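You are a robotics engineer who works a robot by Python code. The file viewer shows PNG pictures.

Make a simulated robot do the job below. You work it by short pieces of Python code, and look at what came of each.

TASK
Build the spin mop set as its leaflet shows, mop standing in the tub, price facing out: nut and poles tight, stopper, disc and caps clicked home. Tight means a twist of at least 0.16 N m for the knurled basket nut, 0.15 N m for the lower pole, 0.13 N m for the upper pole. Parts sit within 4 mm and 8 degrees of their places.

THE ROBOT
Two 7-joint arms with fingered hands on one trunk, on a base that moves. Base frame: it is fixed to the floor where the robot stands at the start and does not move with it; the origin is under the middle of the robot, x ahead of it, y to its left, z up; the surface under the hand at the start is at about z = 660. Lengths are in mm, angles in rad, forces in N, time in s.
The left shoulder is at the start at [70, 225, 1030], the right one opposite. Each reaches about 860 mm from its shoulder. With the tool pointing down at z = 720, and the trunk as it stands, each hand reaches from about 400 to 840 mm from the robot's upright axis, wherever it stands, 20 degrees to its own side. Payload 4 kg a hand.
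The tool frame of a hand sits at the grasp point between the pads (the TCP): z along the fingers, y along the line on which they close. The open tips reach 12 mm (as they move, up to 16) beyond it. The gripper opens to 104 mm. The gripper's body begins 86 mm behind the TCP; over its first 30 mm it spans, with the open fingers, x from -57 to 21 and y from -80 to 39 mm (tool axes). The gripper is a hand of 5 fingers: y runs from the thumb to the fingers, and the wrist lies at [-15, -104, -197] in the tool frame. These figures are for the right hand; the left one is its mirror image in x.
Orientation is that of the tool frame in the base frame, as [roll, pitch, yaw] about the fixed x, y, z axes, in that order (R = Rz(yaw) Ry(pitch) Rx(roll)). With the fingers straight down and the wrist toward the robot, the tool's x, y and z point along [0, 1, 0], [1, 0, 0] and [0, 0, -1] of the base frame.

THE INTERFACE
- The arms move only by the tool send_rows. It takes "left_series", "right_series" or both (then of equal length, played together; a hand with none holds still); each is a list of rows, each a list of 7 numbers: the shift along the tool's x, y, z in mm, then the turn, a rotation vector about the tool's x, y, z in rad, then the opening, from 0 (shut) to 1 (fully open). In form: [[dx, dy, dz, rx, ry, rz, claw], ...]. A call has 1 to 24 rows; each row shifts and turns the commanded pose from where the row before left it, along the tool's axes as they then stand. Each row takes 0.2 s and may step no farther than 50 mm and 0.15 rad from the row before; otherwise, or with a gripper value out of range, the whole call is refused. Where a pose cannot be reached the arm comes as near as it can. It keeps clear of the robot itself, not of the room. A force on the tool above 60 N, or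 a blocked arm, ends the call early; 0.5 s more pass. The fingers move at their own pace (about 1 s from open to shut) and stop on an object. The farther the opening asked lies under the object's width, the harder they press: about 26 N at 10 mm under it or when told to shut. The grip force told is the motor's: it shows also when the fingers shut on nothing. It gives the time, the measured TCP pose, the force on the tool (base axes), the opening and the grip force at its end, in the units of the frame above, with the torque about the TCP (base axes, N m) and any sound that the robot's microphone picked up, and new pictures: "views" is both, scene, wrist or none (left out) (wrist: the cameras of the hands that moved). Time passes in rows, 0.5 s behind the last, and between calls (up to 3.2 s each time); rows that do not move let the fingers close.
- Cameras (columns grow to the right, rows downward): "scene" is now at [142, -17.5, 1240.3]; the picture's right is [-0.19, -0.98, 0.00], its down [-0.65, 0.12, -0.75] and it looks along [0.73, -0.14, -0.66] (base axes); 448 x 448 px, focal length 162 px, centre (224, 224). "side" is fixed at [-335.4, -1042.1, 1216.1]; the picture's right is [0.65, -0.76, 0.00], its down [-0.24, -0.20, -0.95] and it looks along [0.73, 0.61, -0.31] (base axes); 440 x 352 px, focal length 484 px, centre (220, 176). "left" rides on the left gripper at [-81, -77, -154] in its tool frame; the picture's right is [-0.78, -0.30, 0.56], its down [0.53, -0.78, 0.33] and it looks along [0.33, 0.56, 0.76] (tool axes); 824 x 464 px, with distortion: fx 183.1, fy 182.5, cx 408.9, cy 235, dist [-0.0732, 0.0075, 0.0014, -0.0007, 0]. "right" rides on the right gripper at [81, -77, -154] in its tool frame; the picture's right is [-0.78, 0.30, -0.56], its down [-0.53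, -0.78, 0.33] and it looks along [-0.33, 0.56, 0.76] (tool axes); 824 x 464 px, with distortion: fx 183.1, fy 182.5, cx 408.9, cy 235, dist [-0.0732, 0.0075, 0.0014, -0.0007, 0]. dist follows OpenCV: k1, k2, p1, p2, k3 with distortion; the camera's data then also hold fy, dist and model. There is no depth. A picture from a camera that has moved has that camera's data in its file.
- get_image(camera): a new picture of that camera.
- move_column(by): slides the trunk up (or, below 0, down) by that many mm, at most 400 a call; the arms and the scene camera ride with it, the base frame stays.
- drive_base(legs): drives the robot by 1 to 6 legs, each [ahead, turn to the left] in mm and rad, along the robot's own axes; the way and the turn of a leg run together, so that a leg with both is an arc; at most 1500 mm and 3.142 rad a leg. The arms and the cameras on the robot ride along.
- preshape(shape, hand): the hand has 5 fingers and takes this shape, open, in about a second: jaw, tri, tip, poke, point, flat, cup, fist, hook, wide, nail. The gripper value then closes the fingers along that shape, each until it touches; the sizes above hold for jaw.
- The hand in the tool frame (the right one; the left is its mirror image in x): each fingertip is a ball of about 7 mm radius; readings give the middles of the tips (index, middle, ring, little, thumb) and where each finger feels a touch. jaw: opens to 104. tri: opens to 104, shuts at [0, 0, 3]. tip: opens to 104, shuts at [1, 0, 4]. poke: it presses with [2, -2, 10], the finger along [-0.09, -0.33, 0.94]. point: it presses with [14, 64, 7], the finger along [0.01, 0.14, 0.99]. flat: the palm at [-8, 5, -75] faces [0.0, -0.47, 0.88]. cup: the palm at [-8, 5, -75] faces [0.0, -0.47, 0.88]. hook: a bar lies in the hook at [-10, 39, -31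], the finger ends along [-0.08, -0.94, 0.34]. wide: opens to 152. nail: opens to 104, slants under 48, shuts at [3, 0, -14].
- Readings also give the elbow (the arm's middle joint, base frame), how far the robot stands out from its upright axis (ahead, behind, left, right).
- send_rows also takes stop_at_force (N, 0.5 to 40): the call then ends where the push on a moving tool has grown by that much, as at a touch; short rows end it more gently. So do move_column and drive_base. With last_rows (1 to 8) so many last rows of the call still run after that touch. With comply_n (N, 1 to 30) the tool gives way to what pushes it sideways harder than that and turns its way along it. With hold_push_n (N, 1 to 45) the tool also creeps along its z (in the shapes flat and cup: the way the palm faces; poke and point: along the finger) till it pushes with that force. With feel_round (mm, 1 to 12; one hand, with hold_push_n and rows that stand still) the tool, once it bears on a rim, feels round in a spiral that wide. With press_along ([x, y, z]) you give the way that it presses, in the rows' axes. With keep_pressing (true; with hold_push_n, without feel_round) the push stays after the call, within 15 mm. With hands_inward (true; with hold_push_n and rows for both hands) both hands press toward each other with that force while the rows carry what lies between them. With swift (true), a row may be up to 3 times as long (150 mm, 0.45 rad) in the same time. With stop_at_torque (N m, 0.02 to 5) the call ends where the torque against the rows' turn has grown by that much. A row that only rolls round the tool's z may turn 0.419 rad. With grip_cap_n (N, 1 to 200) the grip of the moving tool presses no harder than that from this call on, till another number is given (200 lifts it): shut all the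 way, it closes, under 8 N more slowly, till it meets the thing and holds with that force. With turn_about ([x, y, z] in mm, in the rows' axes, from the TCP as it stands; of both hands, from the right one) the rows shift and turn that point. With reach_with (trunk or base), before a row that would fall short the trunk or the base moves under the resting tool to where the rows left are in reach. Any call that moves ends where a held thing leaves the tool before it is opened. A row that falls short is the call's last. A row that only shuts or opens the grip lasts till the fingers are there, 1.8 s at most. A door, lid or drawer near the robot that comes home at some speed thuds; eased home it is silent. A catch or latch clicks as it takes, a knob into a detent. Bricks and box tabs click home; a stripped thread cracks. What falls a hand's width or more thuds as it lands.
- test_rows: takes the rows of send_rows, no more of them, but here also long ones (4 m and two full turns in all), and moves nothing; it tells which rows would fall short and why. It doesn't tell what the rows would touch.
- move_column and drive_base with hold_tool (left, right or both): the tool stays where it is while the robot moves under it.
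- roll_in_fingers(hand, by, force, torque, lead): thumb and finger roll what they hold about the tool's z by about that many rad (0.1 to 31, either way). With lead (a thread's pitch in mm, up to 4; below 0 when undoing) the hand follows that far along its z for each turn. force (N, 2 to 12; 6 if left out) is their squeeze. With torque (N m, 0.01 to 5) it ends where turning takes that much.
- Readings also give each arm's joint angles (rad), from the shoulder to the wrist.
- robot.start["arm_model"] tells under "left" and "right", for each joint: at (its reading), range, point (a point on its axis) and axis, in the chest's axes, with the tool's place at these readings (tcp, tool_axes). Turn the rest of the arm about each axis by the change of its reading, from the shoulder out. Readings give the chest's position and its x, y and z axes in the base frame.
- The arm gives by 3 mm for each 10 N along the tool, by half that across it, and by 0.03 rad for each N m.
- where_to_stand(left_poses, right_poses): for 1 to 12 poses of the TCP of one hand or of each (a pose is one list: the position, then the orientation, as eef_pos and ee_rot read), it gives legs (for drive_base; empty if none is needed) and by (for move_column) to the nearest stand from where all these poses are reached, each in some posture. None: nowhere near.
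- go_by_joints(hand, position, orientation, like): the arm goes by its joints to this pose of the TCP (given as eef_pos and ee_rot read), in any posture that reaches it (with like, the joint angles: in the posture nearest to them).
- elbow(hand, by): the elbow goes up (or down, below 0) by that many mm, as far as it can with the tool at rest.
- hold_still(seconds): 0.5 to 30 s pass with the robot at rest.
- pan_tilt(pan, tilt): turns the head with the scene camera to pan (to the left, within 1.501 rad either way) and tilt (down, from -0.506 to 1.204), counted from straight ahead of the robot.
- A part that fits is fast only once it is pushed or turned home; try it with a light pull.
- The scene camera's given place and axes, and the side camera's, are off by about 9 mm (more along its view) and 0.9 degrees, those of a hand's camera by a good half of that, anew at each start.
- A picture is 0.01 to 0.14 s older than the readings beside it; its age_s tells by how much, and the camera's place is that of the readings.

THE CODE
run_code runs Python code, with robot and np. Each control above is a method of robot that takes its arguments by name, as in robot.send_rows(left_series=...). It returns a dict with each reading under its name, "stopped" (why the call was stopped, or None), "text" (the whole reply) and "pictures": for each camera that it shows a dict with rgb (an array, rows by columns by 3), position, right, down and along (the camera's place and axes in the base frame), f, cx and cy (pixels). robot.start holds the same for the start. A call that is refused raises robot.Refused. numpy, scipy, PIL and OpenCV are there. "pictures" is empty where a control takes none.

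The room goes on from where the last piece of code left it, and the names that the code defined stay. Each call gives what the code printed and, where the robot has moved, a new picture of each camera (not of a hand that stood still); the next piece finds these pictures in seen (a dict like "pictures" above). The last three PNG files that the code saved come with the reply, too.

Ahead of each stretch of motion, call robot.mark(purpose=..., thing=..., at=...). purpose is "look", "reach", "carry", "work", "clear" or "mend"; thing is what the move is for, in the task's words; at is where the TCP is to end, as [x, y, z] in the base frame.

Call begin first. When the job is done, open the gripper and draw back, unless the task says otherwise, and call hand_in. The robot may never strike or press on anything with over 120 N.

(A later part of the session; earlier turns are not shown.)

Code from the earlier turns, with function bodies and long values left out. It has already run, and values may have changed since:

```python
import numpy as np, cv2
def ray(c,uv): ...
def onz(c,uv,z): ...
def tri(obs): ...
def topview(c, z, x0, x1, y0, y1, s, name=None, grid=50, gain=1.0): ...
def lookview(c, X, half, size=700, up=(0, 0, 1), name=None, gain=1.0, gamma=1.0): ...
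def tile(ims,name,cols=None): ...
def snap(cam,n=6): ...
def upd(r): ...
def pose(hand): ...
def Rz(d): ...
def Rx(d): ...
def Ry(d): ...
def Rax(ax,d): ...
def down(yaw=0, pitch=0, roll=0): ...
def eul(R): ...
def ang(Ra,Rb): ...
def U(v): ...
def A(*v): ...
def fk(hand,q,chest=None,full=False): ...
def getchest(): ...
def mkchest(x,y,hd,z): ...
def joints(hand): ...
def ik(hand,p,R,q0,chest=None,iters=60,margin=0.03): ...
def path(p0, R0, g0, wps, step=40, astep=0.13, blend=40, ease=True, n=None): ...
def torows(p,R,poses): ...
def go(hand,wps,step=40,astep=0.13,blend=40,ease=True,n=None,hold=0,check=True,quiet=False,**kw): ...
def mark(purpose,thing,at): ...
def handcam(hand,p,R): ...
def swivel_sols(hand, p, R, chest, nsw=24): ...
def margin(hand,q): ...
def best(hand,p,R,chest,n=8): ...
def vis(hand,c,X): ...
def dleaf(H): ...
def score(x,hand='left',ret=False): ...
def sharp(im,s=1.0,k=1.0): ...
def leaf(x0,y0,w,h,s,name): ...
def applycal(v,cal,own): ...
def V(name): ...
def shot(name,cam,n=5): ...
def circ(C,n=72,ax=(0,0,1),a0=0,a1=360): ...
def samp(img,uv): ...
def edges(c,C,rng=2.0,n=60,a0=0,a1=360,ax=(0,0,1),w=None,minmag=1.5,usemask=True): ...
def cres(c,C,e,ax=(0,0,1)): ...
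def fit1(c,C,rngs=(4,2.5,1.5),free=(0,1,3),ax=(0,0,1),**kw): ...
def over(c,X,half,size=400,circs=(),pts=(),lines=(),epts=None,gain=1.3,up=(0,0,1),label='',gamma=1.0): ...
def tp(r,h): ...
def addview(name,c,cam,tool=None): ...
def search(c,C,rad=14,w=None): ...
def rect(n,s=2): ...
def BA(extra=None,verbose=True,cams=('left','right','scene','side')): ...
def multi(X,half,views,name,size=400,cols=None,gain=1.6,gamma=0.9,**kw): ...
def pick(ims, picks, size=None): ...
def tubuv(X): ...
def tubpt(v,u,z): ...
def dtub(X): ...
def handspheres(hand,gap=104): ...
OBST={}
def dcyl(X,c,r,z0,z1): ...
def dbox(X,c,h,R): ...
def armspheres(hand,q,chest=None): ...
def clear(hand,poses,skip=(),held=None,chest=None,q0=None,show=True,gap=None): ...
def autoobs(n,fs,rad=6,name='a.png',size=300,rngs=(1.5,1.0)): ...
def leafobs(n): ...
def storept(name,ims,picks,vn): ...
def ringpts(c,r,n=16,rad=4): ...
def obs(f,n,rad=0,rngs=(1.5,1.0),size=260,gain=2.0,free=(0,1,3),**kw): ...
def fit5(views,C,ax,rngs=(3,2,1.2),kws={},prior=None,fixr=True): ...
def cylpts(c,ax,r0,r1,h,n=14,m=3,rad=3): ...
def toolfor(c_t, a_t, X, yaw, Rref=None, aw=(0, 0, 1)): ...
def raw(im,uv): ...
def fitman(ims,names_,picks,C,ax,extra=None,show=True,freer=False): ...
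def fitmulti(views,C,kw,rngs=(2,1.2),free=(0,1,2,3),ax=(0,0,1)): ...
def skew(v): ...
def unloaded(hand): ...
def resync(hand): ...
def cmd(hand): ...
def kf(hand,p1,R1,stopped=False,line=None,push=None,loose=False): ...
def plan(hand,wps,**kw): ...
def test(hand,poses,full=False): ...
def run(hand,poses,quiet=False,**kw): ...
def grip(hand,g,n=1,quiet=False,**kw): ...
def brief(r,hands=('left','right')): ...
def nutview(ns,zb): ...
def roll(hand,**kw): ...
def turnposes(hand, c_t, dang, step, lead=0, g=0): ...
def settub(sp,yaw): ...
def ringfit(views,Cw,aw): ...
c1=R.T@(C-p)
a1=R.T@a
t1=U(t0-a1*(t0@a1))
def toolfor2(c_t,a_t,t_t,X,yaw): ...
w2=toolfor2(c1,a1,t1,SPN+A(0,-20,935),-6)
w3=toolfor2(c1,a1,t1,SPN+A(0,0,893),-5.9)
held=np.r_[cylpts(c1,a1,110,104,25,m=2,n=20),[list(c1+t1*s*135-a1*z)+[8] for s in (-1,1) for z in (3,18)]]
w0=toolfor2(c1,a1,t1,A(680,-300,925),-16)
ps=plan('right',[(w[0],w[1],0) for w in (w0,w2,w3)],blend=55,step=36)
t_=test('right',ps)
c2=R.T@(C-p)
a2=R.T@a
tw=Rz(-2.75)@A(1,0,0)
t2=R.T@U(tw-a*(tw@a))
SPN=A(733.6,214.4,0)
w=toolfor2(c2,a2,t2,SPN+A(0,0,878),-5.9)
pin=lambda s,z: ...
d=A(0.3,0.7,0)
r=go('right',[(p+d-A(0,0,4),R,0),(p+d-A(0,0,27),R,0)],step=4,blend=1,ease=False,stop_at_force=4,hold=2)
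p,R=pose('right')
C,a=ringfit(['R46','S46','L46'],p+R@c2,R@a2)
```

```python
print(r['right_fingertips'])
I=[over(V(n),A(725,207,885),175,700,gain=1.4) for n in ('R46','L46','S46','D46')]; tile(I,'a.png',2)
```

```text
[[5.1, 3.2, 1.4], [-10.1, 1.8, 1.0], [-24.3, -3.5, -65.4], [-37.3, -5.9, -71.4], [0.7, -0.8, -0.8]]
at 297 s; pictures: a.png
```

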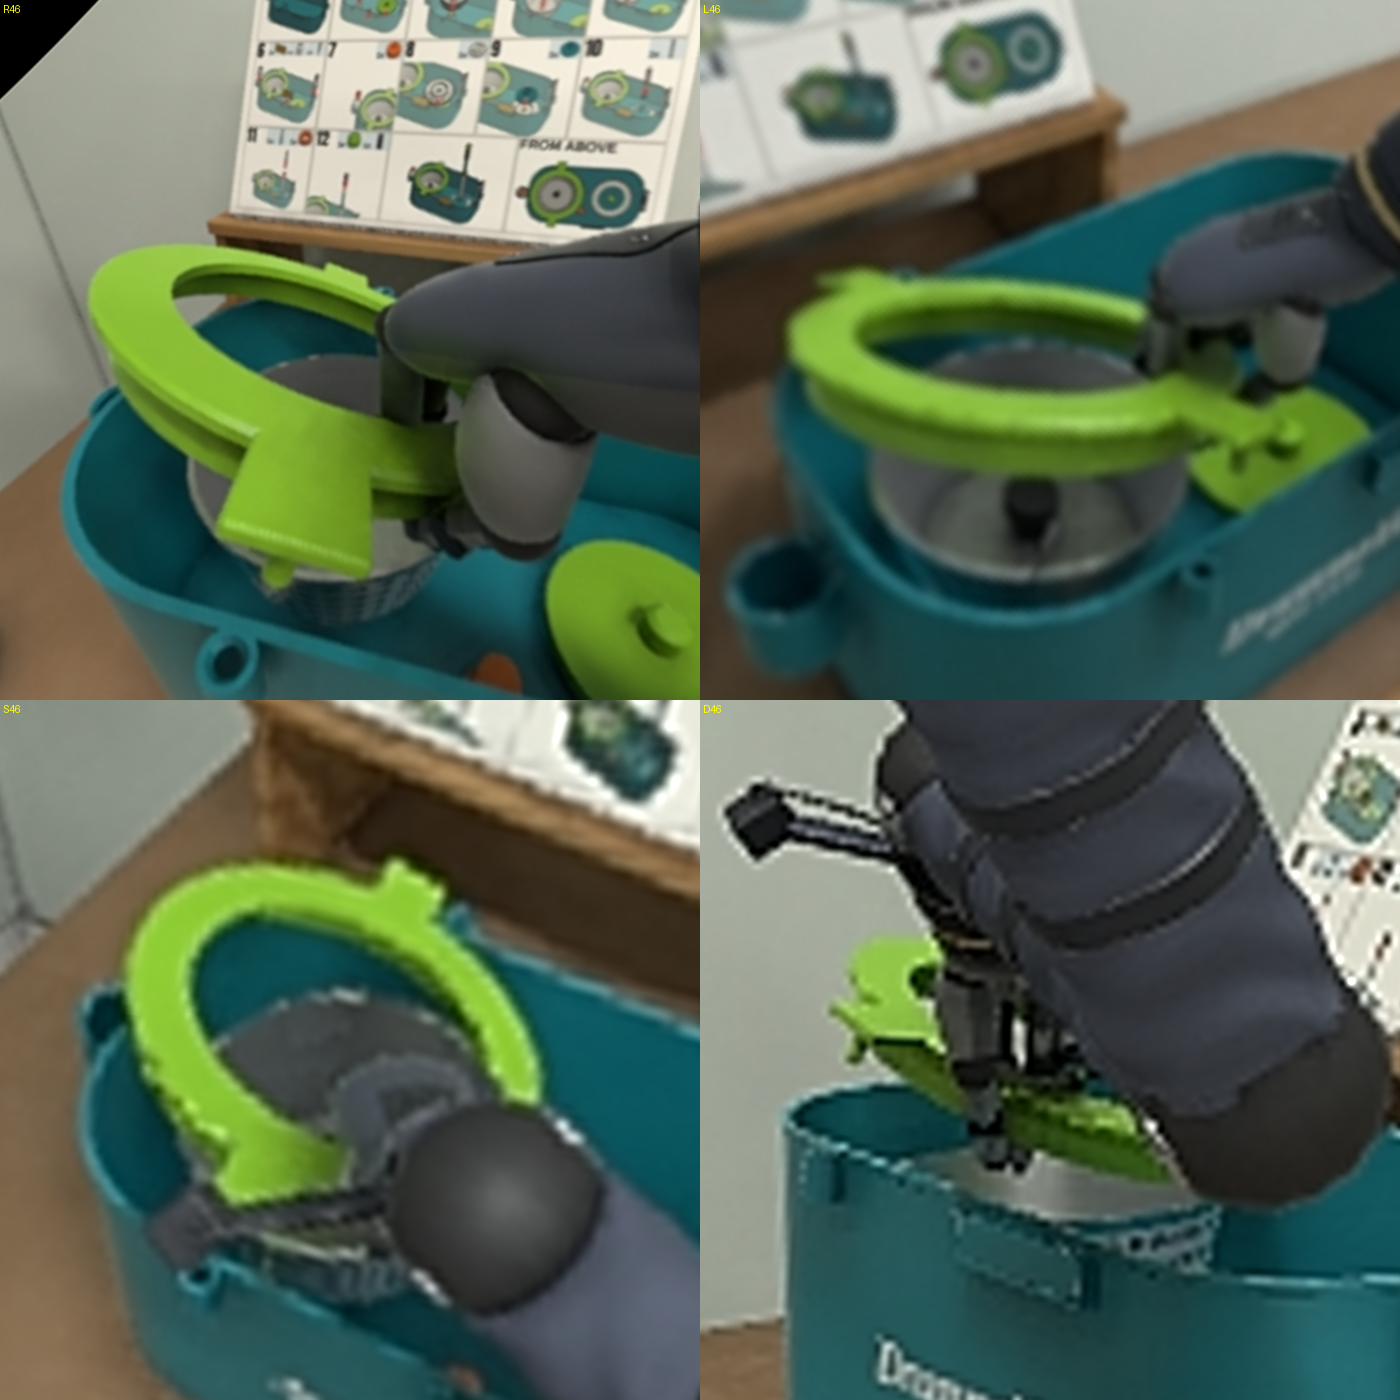

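```python
p,R=pose('right')
inn={0:[(172,292),(180,275),(215,264),(260,265),(310,279),(190,335),(230,372),(280,398),(340,413),(380,419)],1:[(157,335),(200,312),(280,305),(380,312),(190,365),(280,388),(380,393),(440,380)],2:[(190,280),(215,225),(270,205),(340,215),(420,260),(480,325),(500,380),(205,350),(260,410)]}
out={0:[(90,297),(100,265),(130,248),(180,243),(250,250),(310,264),(100,330),(140,375),(200,412),(245,432),(400,468),(440,470)],1:[(90,335),(260,278),(360,283),(430,298),(140,382),(250,410),(380,420)],2:[(125,290),(150,210),(210,172),(280,163),(350,175),(480,265),(525,330),(543,380),(145,370)]}
ex_=lambda D,a: np.concatenate([cres(I[i].v,np.r_[D[:3],111.5],np.array(pk,float),a)*np.linalg.norm(D[:3]-I[i].v['position'])/I[i].v['f'] for i,pk in out.items()])
D,a=fitman(I,None,inn,np.r_[725,207,892,81.2],A(0.2,-0.34,0.92),extra=ex_)
C,a=ringfit(['R46','S46','L46'],D[:3],a) if False else (D[:3],a)
def onplane(v,uv,C,a):
    d=ray(v,uv)[0]; o=v['position']; return o+d*((C-o)@a)/(d@a)
k1=onplane(I[0].v,(220,520),C,a); k2=onplane(I[0].v,(372,568),C,a); k3=onplane(I[2].v,(395,158),C,a); k4=onplane(I[2].v,(445,188),C,a)
print(k1,k2,np.linalg.norm(k1-k2),np.linalg.norm((k1+k2)/2-C),k3,k4,np.linalg.norm((k3+k4)/2-C))
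tw=U(C-(k1+k2)/2); print(tw,U((k3+k4)/2-C))
c3=R.T@(C-p); a3=R.T@a; t3=R.T@U(tw-a*(tw@a)); print(c3,a3,t3)
w=toolfor2(c3,a3,t3,SPN+A(0,0,856),-5.9); print(w[0],w[1])
tips=np.array(r['right_fingertips'])@w[1].T+w[0]; print(np.c_[np.linalg.norm(tips[:,:2]-SPN[:2],axis=1),tips[:,2]])
clear('right',path(p,R,0,[(w[0]+A(0,0,45),w[1],0),(w[0],w[1],0)]),gap=0)
tile([over(V(n),A(725,207,885),175,520,gain=1.4,circs=[list(C)+[81.2,a],list(C)+[112,a]],pts=[C-144*tw,C+144*tw,C-134.7*tw-24*a]) for n in ('R46','L46','S46')],'a.png')
```

```text
fit [736.29 215.37 890.96  81.2 ] [0.223, -0.315, 0.923] tilt 22.7 rms mm 2.54
[598.41 217.19 924.91] [598.7  184.9  913.83] 34.142201931462395 141.361261326335 [878.44 245.73 866.94] [877.51 213.84 856.29] 145.41145842315964
[ 0.97  0.1  -0.2 ] [ 0.97  0.1  -0.2 ]
[  2.09  97.08 -34.16] [-0.36  0.07 -0.93] [-0.43  0.87  0.24]
[652.45 164.   817.65] [[-0.35  0.92  0.21]
 [ 0.87  0.39 -0.3 ]
 [-0.36  0.07 -0.93]]
[[ 91.58 814.77]
 [ 95.92 820.45]
 [104.07 886.95]
 [108.92 896.99]
 [ 96.22 818.08]]
n 6 ikerr 0.0 margin 0.38 qend [ 0.6   0.02 -1.17  1.48 -0.23 -1.57  0.87] | hand-basket -9@5#0, hand-tub 1@5#36
at 297 s; pictures: a.png
```

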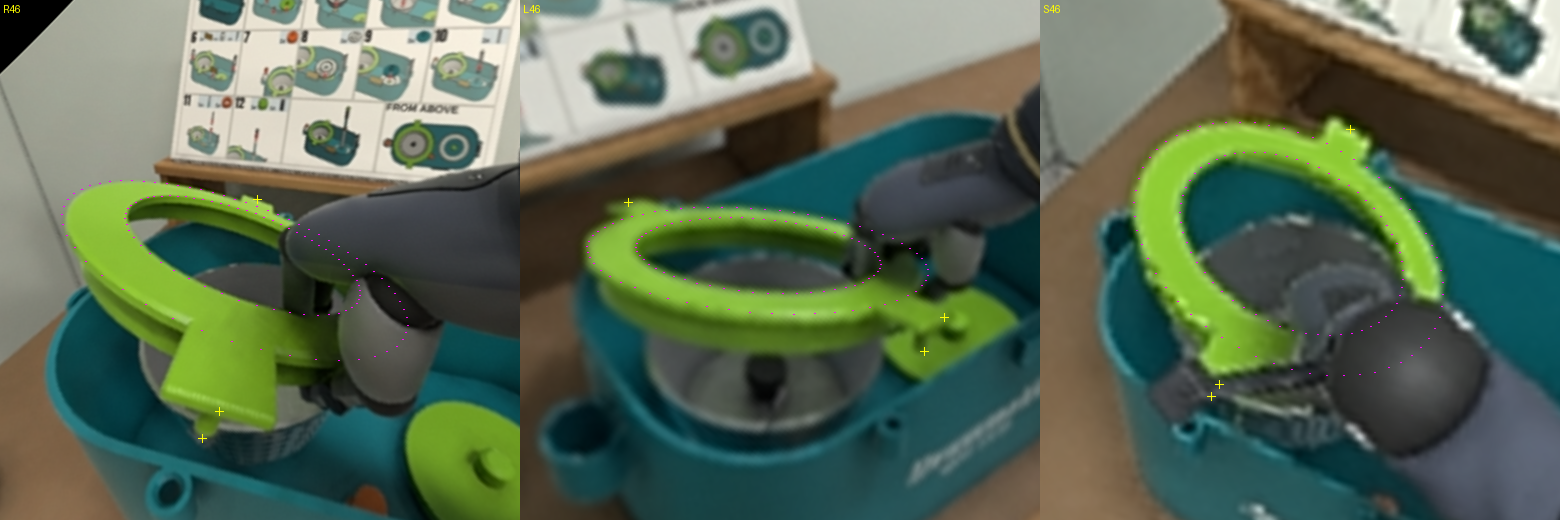

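```python
def toolfor3(c_t,a_t,t_t,X,yaw,tilt=0):
    Mt=np.array([t_t,np.cross(a_t,t_t),a_t]).T; R=Rz(yaw)@Rx(-tilt)@Mt.T; return np.array(X,float)-R@c_t,R
w=toolfor3(c3,a3,t3,SPN+A(0,0,892),-5.9,4); print(w[1]@a3)
wf=toolfor3(c3,a3,t3,SPN+A(0,0,860),-5.9,4)
for g_ in (0,0.25,0.42): clear('right',[(wf[0],wf[1],g_),(wf[0]+A(0,0,20),wf[1],g_)],q0=A(0.6,0.02,-1.17,1.48,-0.23,-1.57,0.87))
p,R=cmd('right'); wm=toolfor3(c3,a3,t3,A(735,215,905),2,-12)
ps=plan('right',[(p+A(0,0,12),R,0),(w[0],w[1],0)],step=10,astep=0.07,blend=5)
held=np.r_[cylpts(c3,a3,110,104,25,m=2,n=20),[list(c3+t3*s*135-a3*z)+[5] for s in (-1,1) for z in (3,20)]]
clear('right',ps,held=held,gap=0); t_=test('right',ps); print(t_)
```

```text
[0.01 0.07 1.  ]
n 2 ikerr 0.0 margin 0.33 qend [ 0.65 -0.01 -1.16  1.5  -0.2  -1.68  0.79] | hand-basket -4@0#0, hand-tub 5@0#34
n 2 ikerr 0.0 margin 0.33 qend [ 0.65 -0.01 -1.16  1.5  -0.2  -1.68  0.79] | hand-tub -2@0#34, hand-basket 3@0#0
n 2 ikerr 0.0 margin 0.33 qend [ 0.65 -0.01 -1.16  1.5  -0.2  -1.68  0.79] | hand-tub -5@0#34, hand-basket 11@0#8, hand-spindle 58@0#0
n 9 ikerr 0.0 margin 0.30 qend [ 0.67 -0.01 -1.17  1.53 -0.18 -1.71  0.79] | held-tub -1@0#43, held-basket 14@0#20, hand-tub 24@8#33, hand-basket 28@8#0, held-holder 47@8#28
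every row is in reach
at 297 s; pictures: scene, side
```

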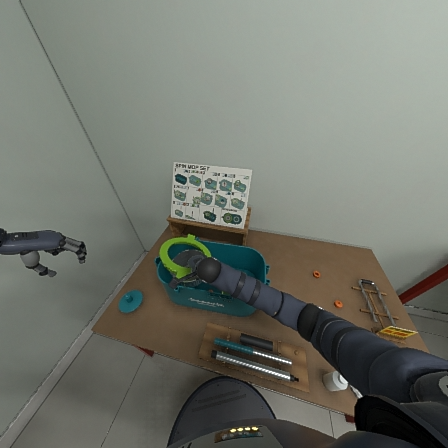

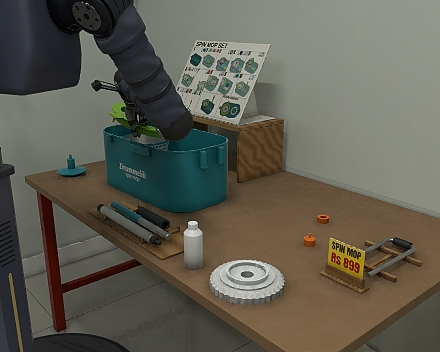

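```python
p,R=cmd('right')
ps=plan('right',[(p+A(0,0,22),R,0),(w[0],w[1],0)],step=10,astep=0.07,blend=6)
mark('mend','green ring',wf[0])
r=run('right',ps+[ps[-1]])
shot('R47','right'); shot('S47','scene'); shot('L47','left'); shot('D47','side'); p,R=pose('right')
C,a=ringfit(['R47','S47','L47'],p+R@c3,R@a3); print(R.T@(C-p),R.T@a)
tw=R@t3
I=[over(V(n),A(733,214,885),175,700,gain=1.4,circs=[list(C)+[81.2,a],list(C)+[112,a]],pts=[C-144*tw,C+144*tw,C-134.7*tw-24*a]) for n in ('R47','L47','S47','D47')]; tile(I,'a.png',2)
```

```text
| right joints allow a turn about the tool's z of: [0.524, -2.443]
right p [653.6, 160.3, 858.0] z [0.202, -0.364, -0.909] yaw 23.6 F [0.2, 0.1, 0.2] T [-0.08, 0.06, 0.02] gap 0.1 gf 25.9
    q [0.679, 0.0, -1.175, 1.529, -0.171, -1.712, 0.794] t 299.6 chest z 1242.6 touch [[7.8, 12.2, -41.0], None, [-26.3, 10.0, -35.7], None, [1.8, -14.9, -38.2]]
    cmd [652.46 161.27 857.86]
ring [724.46 227.23 898.34] [0.008, -0.056, 0.998] med 0.13 {('R47', 81.2): 16, ('R47', 112): 27, ('S47', 81.2): 53, ('S47', 112): 67, ('L47', 81.2): 48, ('L47', 112): 42}
[ 14.86  93.38 -46.78] [-0.46  0.03 -0.89]
at 300 s; pictures: scene, right, side, a.png
```

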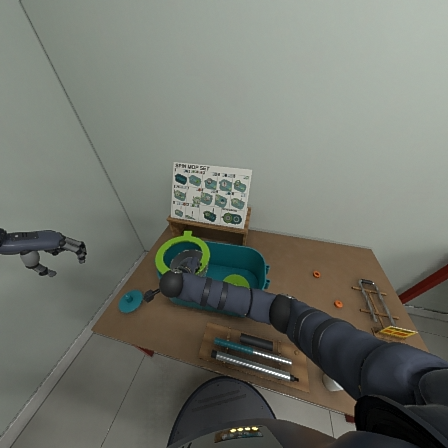

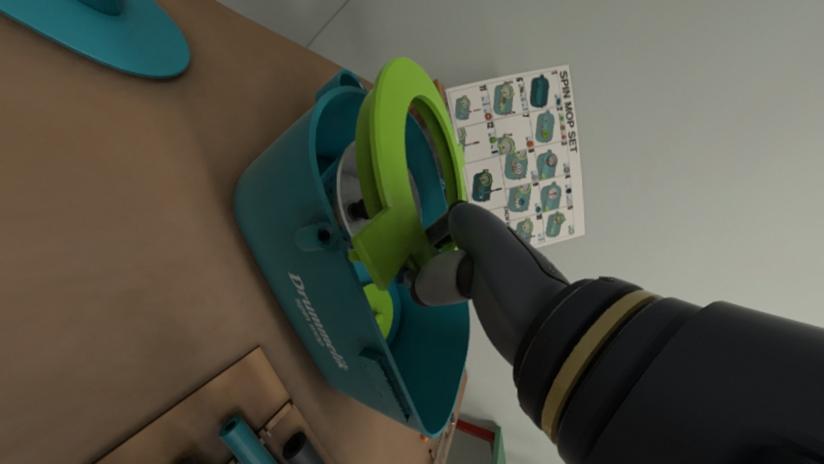

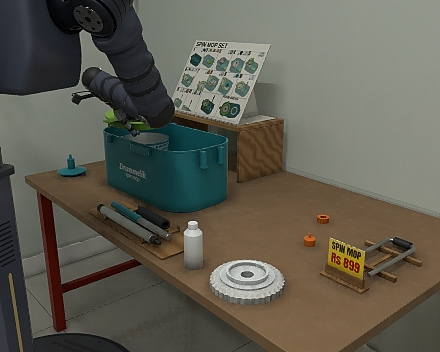

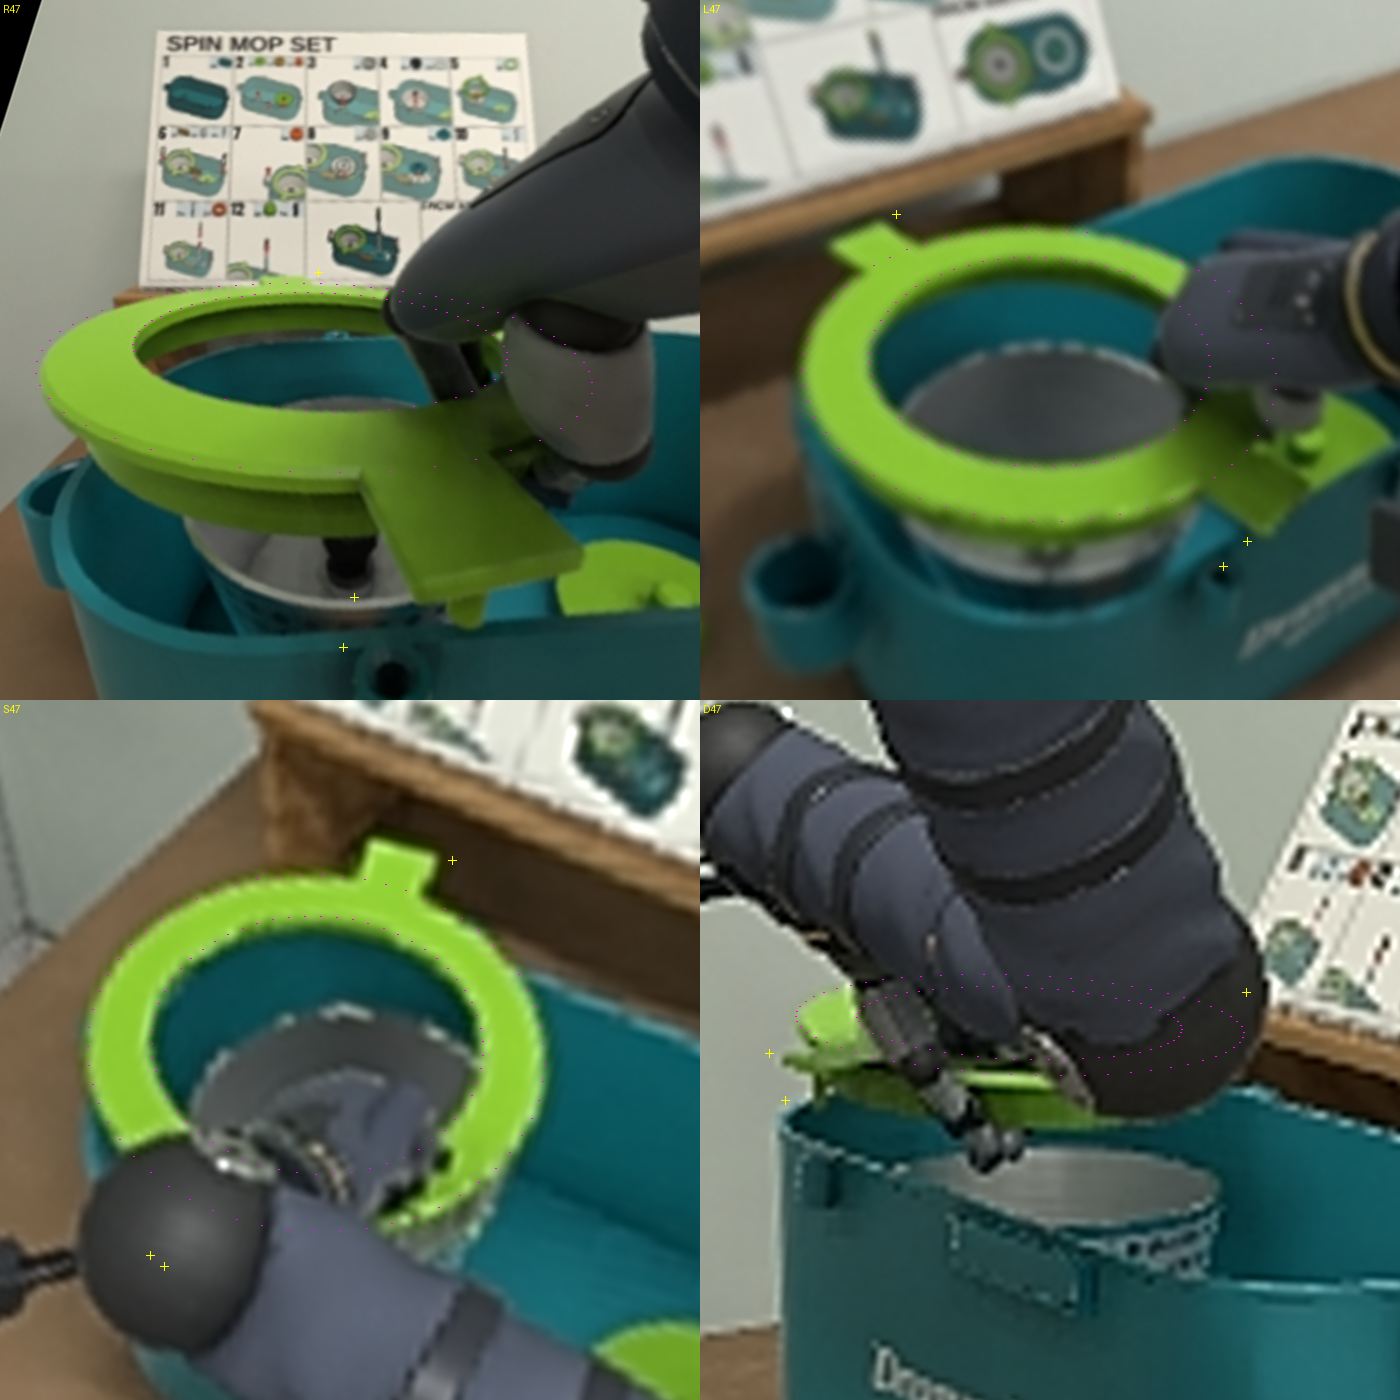

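```python
k1=onplane(I[0].v,(418,585),C,a); k2=onplane(I[0].v,(580,548),C,a); k3=onplane(I[2].v,(372,140),C,a); k4=onplane(I[2].v,(436,155),C,a); k5=onplane(I[1].v,(130,243),C,a); k6=onplane(I[1].v,(180,223),C,a)
for m in ((k1+k2)/2,(k3+k4)/2,(k5+k6)/2): print(m,np.linalg.norm(m-C),np.degrees(np.arctan2(*(m-C)[[1,0]])))
tw=U((k3+k4+k5+k6)/4-(k1+k2)/2); print(np.degrees(np.arctan2(tw[1],tw[0])))
c3=R.T@(C-p); a3=R.T@a; t3=R.T@U(tw-a*(tw@a)); print(r['right_fingertips'])
for tilt,zz in ((4,864),(6,864),(8,864)):
    wf=toolfor3(c3,a3,t3,SPN+A(0,0,zz),-5.9,tilt)
    tips=np.array(r['right_fingertips'])@wf[1].T+wf[0]; print(tilt,zz,np.c_[np.linalg.norm(tips[:,:2]-SPN[:2],axis=1),tips[:,2]][[0,1,4]].ravel())
    for g_ in (0,0.3): clear('right',[(wf[0],wf[1],g_)])
print(test('right',plan('right',[(wf[0]+A(0,0,25),wf[1],0),(wf[0],wf[1],0)])))
```

```text
[582.21 214.23 898.71] 142.8481004240495 -174.77790219686605
[866.81 241.06 898.02] 143.02213637228994 5.548863385377313
[867.92 239.97 897.95] 144.02870345471348 5.07553559041117
5.266839155734872
[[7.4, -1.5, 3.3], [-8.8, -0.7, 2.0], [-24.3, -3.5, -65.4], [-37.3, -5.9, -71.4], [1.2, -1.4, 0.0]]
4 864 [100.09 824.66 104.41 834.21 101.24 830.7 ]
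n 1 ikerr 0.0 margin 0.20 qend [ 0.69 -0.14 -1.19  1.26 -0.24 -1.81  0.88] | hand-basket 2@0#0, hand-tub 7@0#34
n 1 ikerr 0.0 margin 0.20 qend [ 0.69 -0.14 -1.19  1.26 -0.24 -1.81  0.88] | hand-tub 1@0#34, hand-basket 4@0#0
6 864 [100.91 826.81 105.11 836.77 101.95 832.97]
n 1 ikerr 0.0 margin 0.18 qend [ 0.7  -0.15 -1.19  1.24 -0.24 -1.83  0.86] | hand-basket 4@0#0, hand-tub 8@0#34
n 1 ikerr 0.0 margin 0.18 qend [ 0.7  -0.15 -1.19  1.24 -0.24 -1.83  0.86] | hand-tub 2@0#34, hand-basket 5@0#0
8 864 [101.69 829.   105.75 839.38 102.63 835.27]
n 1 ikerr 0.0 margin 0.16 qend [ 0.71 -0.16 -1.2   1.22 -0.24 -1.84  0.85] | hand-basket 6@0#0, hand-tub 9@0#34
n 1 ikerr 0.0 margin 0.16 qend [ 0.71 -0.16 -1.2   1.22 -0.24 -1.84  0.85] | hand-tub 3@0#33, hand-basket 7@0#0
every row is in reach
at 300 s; pictures: scene, side
```

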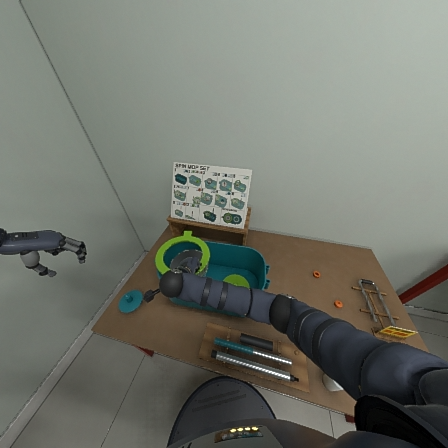

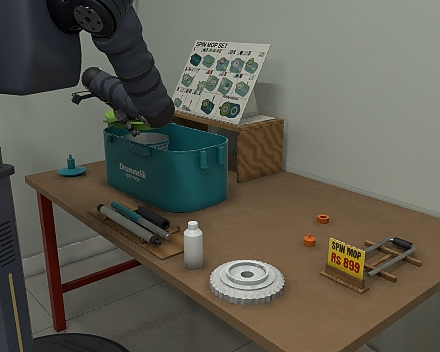

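```python
w=toolfor3(c3,a3,t3,SPN+A(0,0,882),-5.9,4)
r=go('right',[(w[0],w[1],0)],step=8,astep=0.045,hold=1)
def ringlook(k):
    global C,a,tw,I
    shot('R%d'%k,'right'); shot('S%d'%k,'scene'); shot('L%d'%k,'left'); shot('D%d'%k,'side'); p,R=pose('right')
    C,a=ringfit(['R%d'%k,'S%d'%k,'L%d'%k],p+R@c3,R@a3); print(R.T@(C-p),R.T@a); tw=R@t3; tw=U(tw-a*(tw@a)); uw=np.cross(a,tw)
    tabs=[[C+s*(110*tw)+18*uw,C+s*143.5*tw+18*uw,C+s*143.5*tw-18*uw,C+s*110*tw-18*uw] for s in (-1,1)]
    I=[over(V(n%k),A(600,228,865),45,500,gain=1.9,lines=tabs,pts=[A(599.3,228.6,846.5),C-134.7*tw-24*a]) for n in ('R%d','L%d','D%d')]+[over(V(n%k),A(868,200,865),45,500,gain=1.6,lines=tabs,pts=[A(867.9,200.3,846.5),C+134.7*tw-24*a]) for n in ('R%d','L%d','S%d')]
    tile(I,'a.png',3); print(C-134.7*tw-24*a,C+134.7*tw-24*a)
ringlook(48)
```

```text
| right joints allow a turn about the tool's z of: [0.349, -2.269]
right p [651.5, 158.8, 848.4] z [0.118, -0.507, -0.854] yaw 12.9 F [-0.9, 0.4, -1.3] T [-0.08, 0.04, 0.02] gap 0.1 gf 25.9
    q [0.817, -0.094, -1.323, 1.309, -0.037, -1.864, 0.983] t 301.4 chest z 1243.1 touch [[9.0, 11.6, -41.4], None, [-27.0, 8.1, -36.3], None, [2.2, -15.4, -38.1]]
    cmd [650.85 158.02 849.15]
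ring [734.9  213.53 879.13] [0.019, 0.082, 0.996] med 0.21 {('R48', 81.2): 14, ('R48', 112): 29, ('S48', 81.2): 52, ('S48', 112): 61, ('L48', 81.2): 51, ('L48', 112): 50}
[ 13.71  93.59 -44.12] [-0.45  0.04 -0.89]
[600.41 224.83 856.61] [868.49 198.28 853.82]
at 301 s; pictures: scene, right, side, a.png
```

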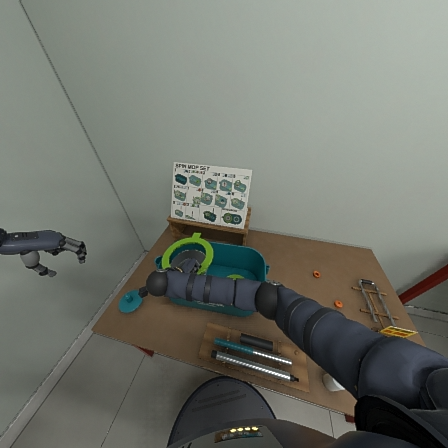

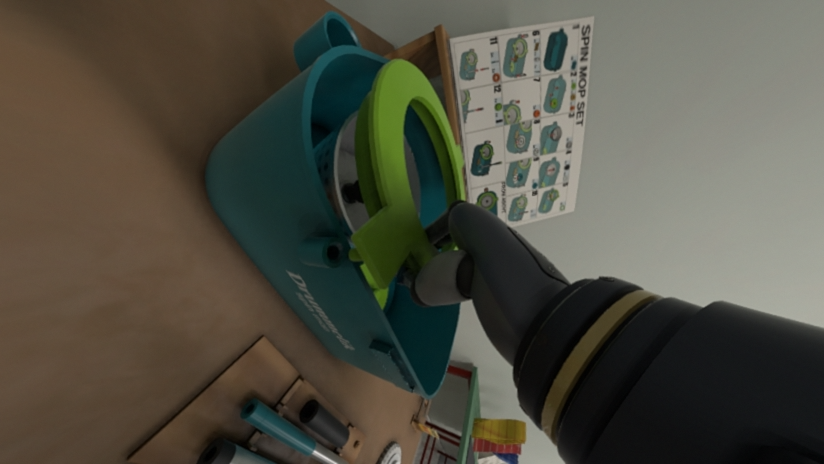

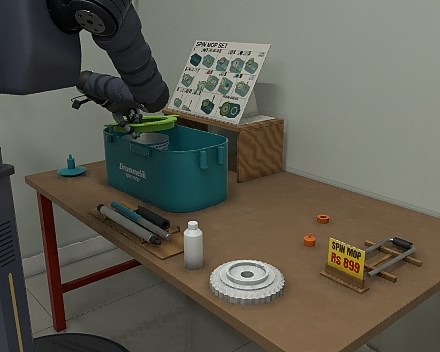

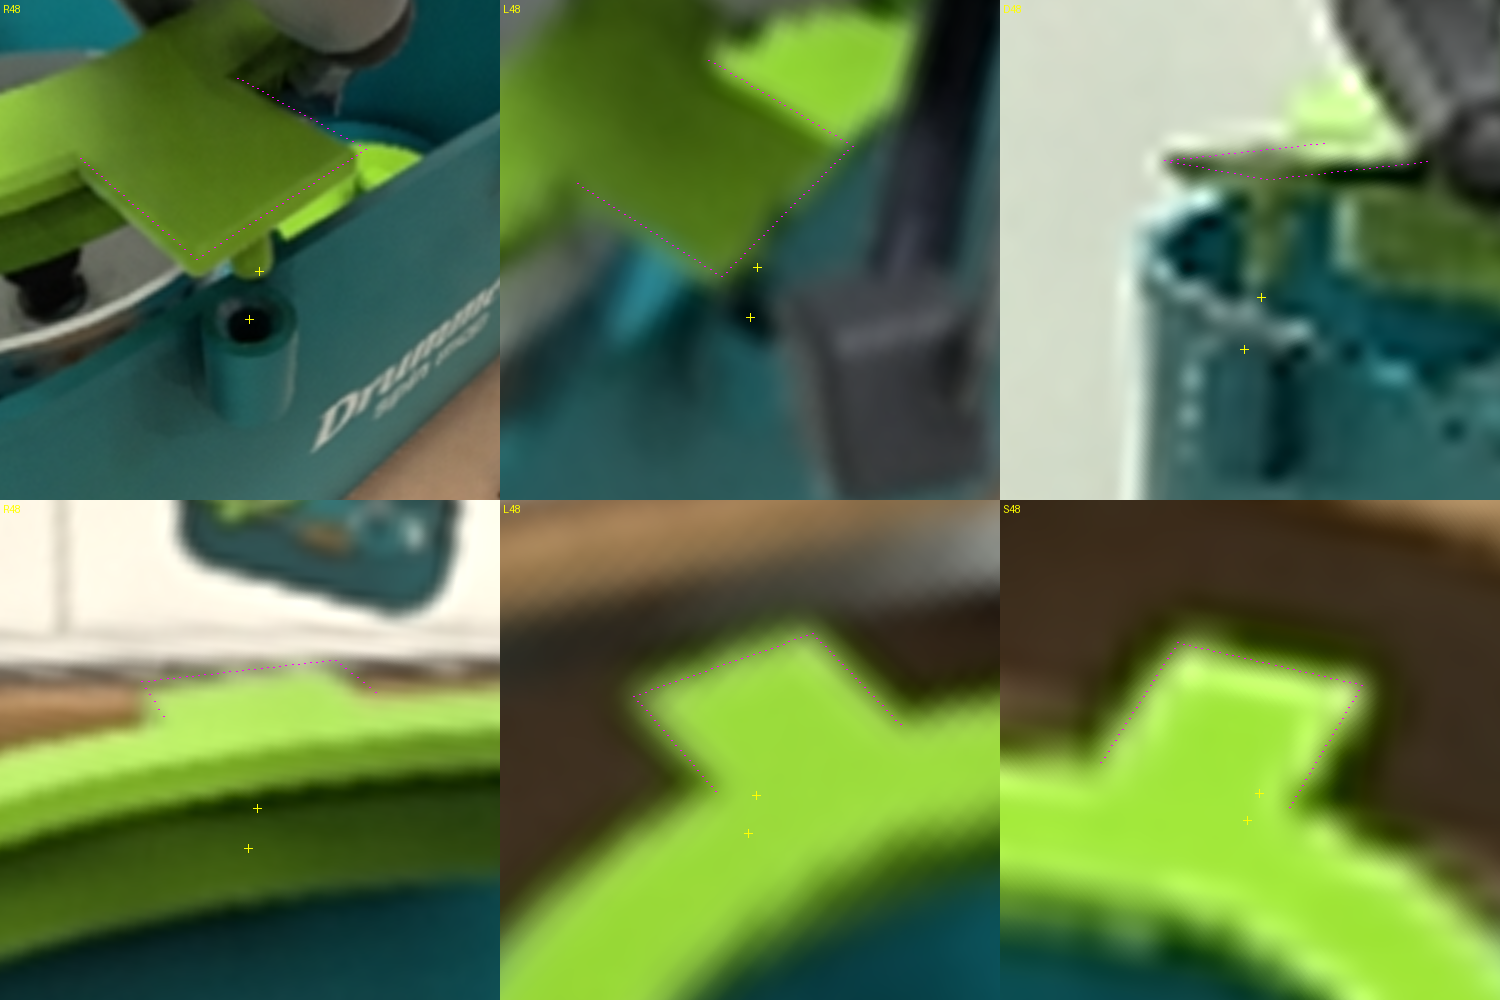

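```python
p,R=cmd('right'); d=A(-0.8,2.2,0)
r=go('right',[(p+d-A(0,0,3),R,0),(p+d-A(0,0,16),R,0)],step=3,blend=1,ease=False,stop_at_force=2.5,hold=2)
ringlook(49)
```

```text
| right joints allow a turn about the tool's z of: [0.349, -2.269]
  | stopped in row 8 (right hand): the force on the tool changed by as much as was asked; the commanded pose now lies on the row's line, as far along as the tool got
right p [651.0, 159.6, 833.5] z [0.131, -0.503, -0.854] yaw 12.9 F [-0.4, -0.4, 1.4] T [0.04, -0.26, 0.03] gap 0.1 gf 26.0
    q [0.92, -0.091, -1.501, 1.264, 0.14, -1.824, 1.141] t 303.6 chest z 1242.0 mean force [-0.45, 0.19, 1.13] touch [[8.5, 11.6, -42.1], [-10.3, 3.1, -2.5], [-26.5, 14.7, -32.1], None, [1.7, -16.5, -39.3]]
    cmd [650.46 159.95 833.5 ]
ring [731.87 217.57 869.48] [-0.034, 0.02, 0.999] med 0.12 {('R49', 81.2): 0, ('R49', 112): 26, ('S49', 81.2): 65, ('S49', 112): 62, ('L49', 81.2): 50, ('L49', 112): 56}
[ 15.03  92.43 -49.25] [-0.5  -0.01 -0.87]
[598.71 230.24 840.74] [866.65 203.94 850.26]
at 304 s; pictures: scene, right, side, a.png
```

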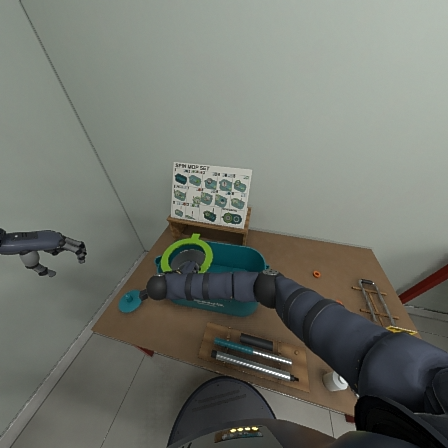

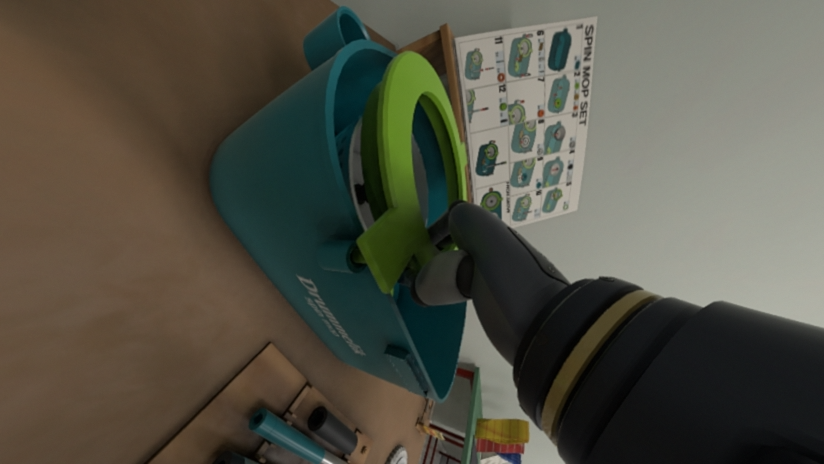

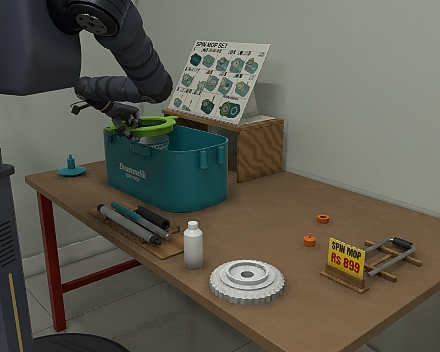

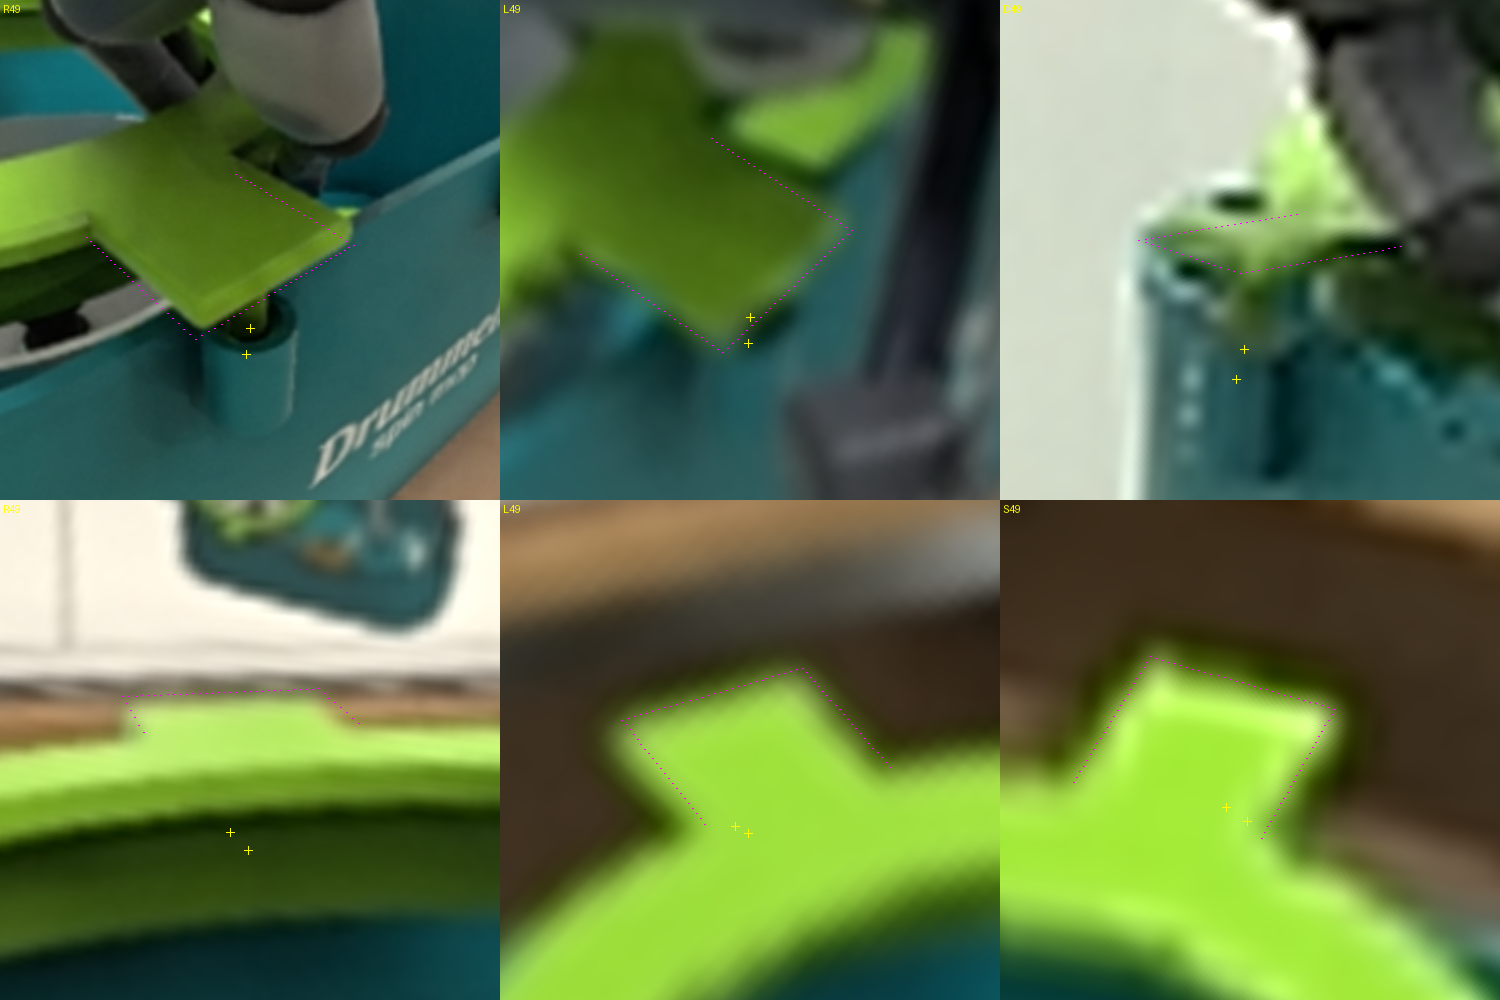

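```python
vs=['R41','R46','R47','S46','L46','R39']
I=multi(A(867.9,200.3,846.5),25,vs,'a.png',size=400,cols=3,gain=1.8,pts=[A(867.9,200.3,846.5)],circs=[A(867.9,200.3,846.5,11)])
I2=multi(A(599.3,228.6,846.5),25,['R41','R46','R47','R48','L46','R40'],'b.png',size=400,cols=3,gain=1.8,pts=[A(599.3,228.6,846.5)],circs=[A(599.3,228.6,846.5,11)])
```

```text
at 304 s; pictures: a.png, b.png
```

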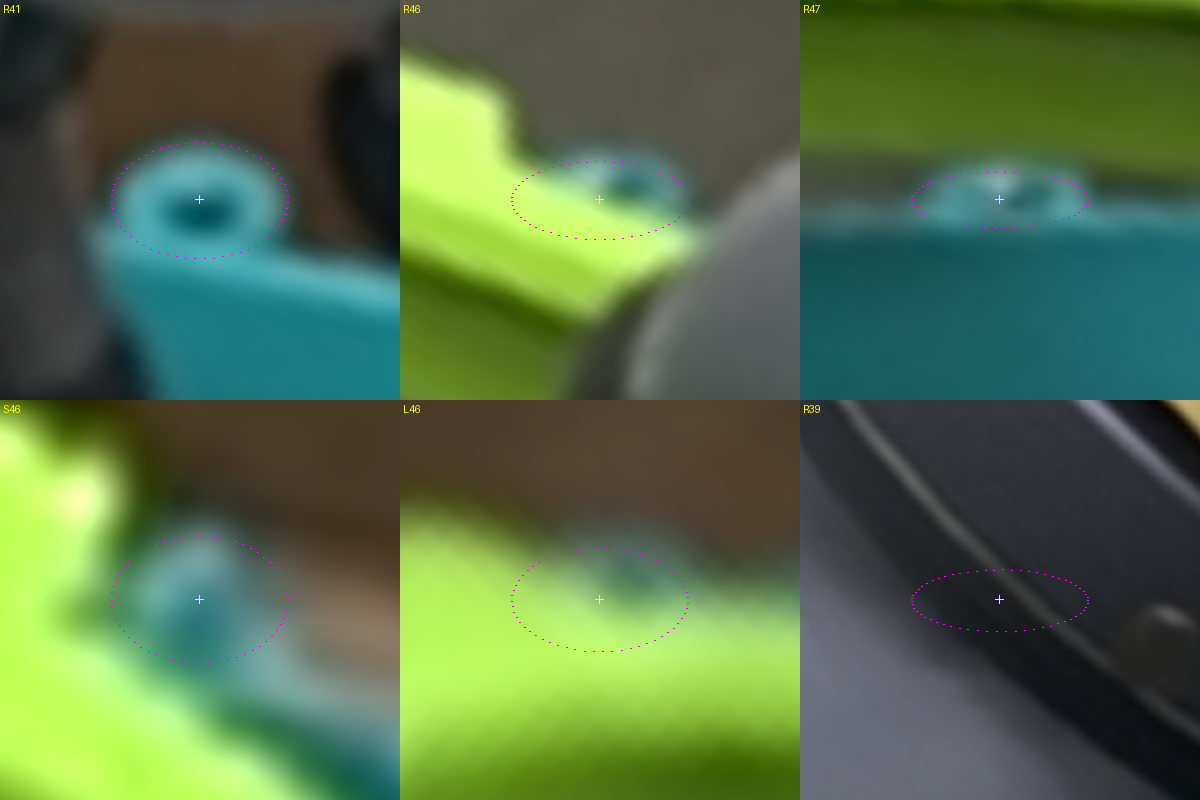

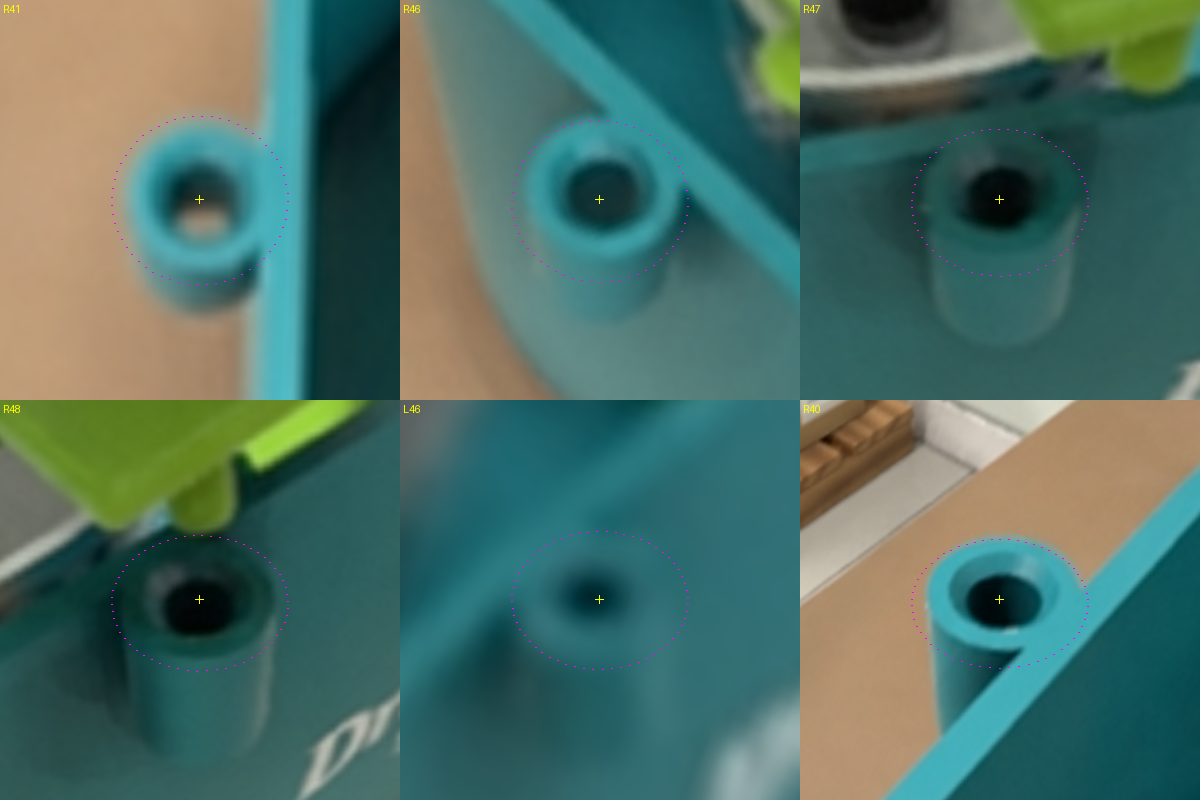

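```python
def about(hand,X,Rw,shift=(0,0,0)):
    p,R=cmd(hand); X=np.array(X,float); return X+Rw@(p-X)+np.array(shift,float),Rw@R
w=about('right',A(599.3,228.6,847),Rz(-1.0))
r=go('right',[(w[0],w[1],0)],n=3,hold=3)
ringlook(50)
```

```text
| right joints allow a turn about the tool's z of: [0.349, -2.269]
right p [648.5, 161.0, 832.7] z [0.11, -0.512, -0.852] yaw 11.5 F [-0.8, 0.1, -0.7] T [-0.03, 0.06, -0.05] gap 0.1 gf 25.7
    q [0.916, -0.099, -1.492, 1.246, 0.143, -1.834, 1.145] t 305.3 chest z 1242.0 mean force [-0.32, -0.32, -0.72] touch [[6.3, 11.1, -42.9], [-9.3, 1.4, -3.3], [-25.9, 13.1, -33.2], None, [2.7, -15.8, -41.4]]
    cmd [649.02 159.68 833.1 ]
ring [730.58 215.7  864.02] [0.025, 0.018, 1.0] med 0.16 {('R50', 81.2): 0, ('R50', 112): 27, ('S50', 81.2): 62, ('S50', 112): 60, ('L50', 81.2): 46, ('L50', 112): 50}
[ 15.6   91.56 -45.66] [-0.51  0.03 -0.86]
[596.34 231.78 843.04] [863.64 198.75 837.03]
at 305 s; pictures: scene, side, a.png
```

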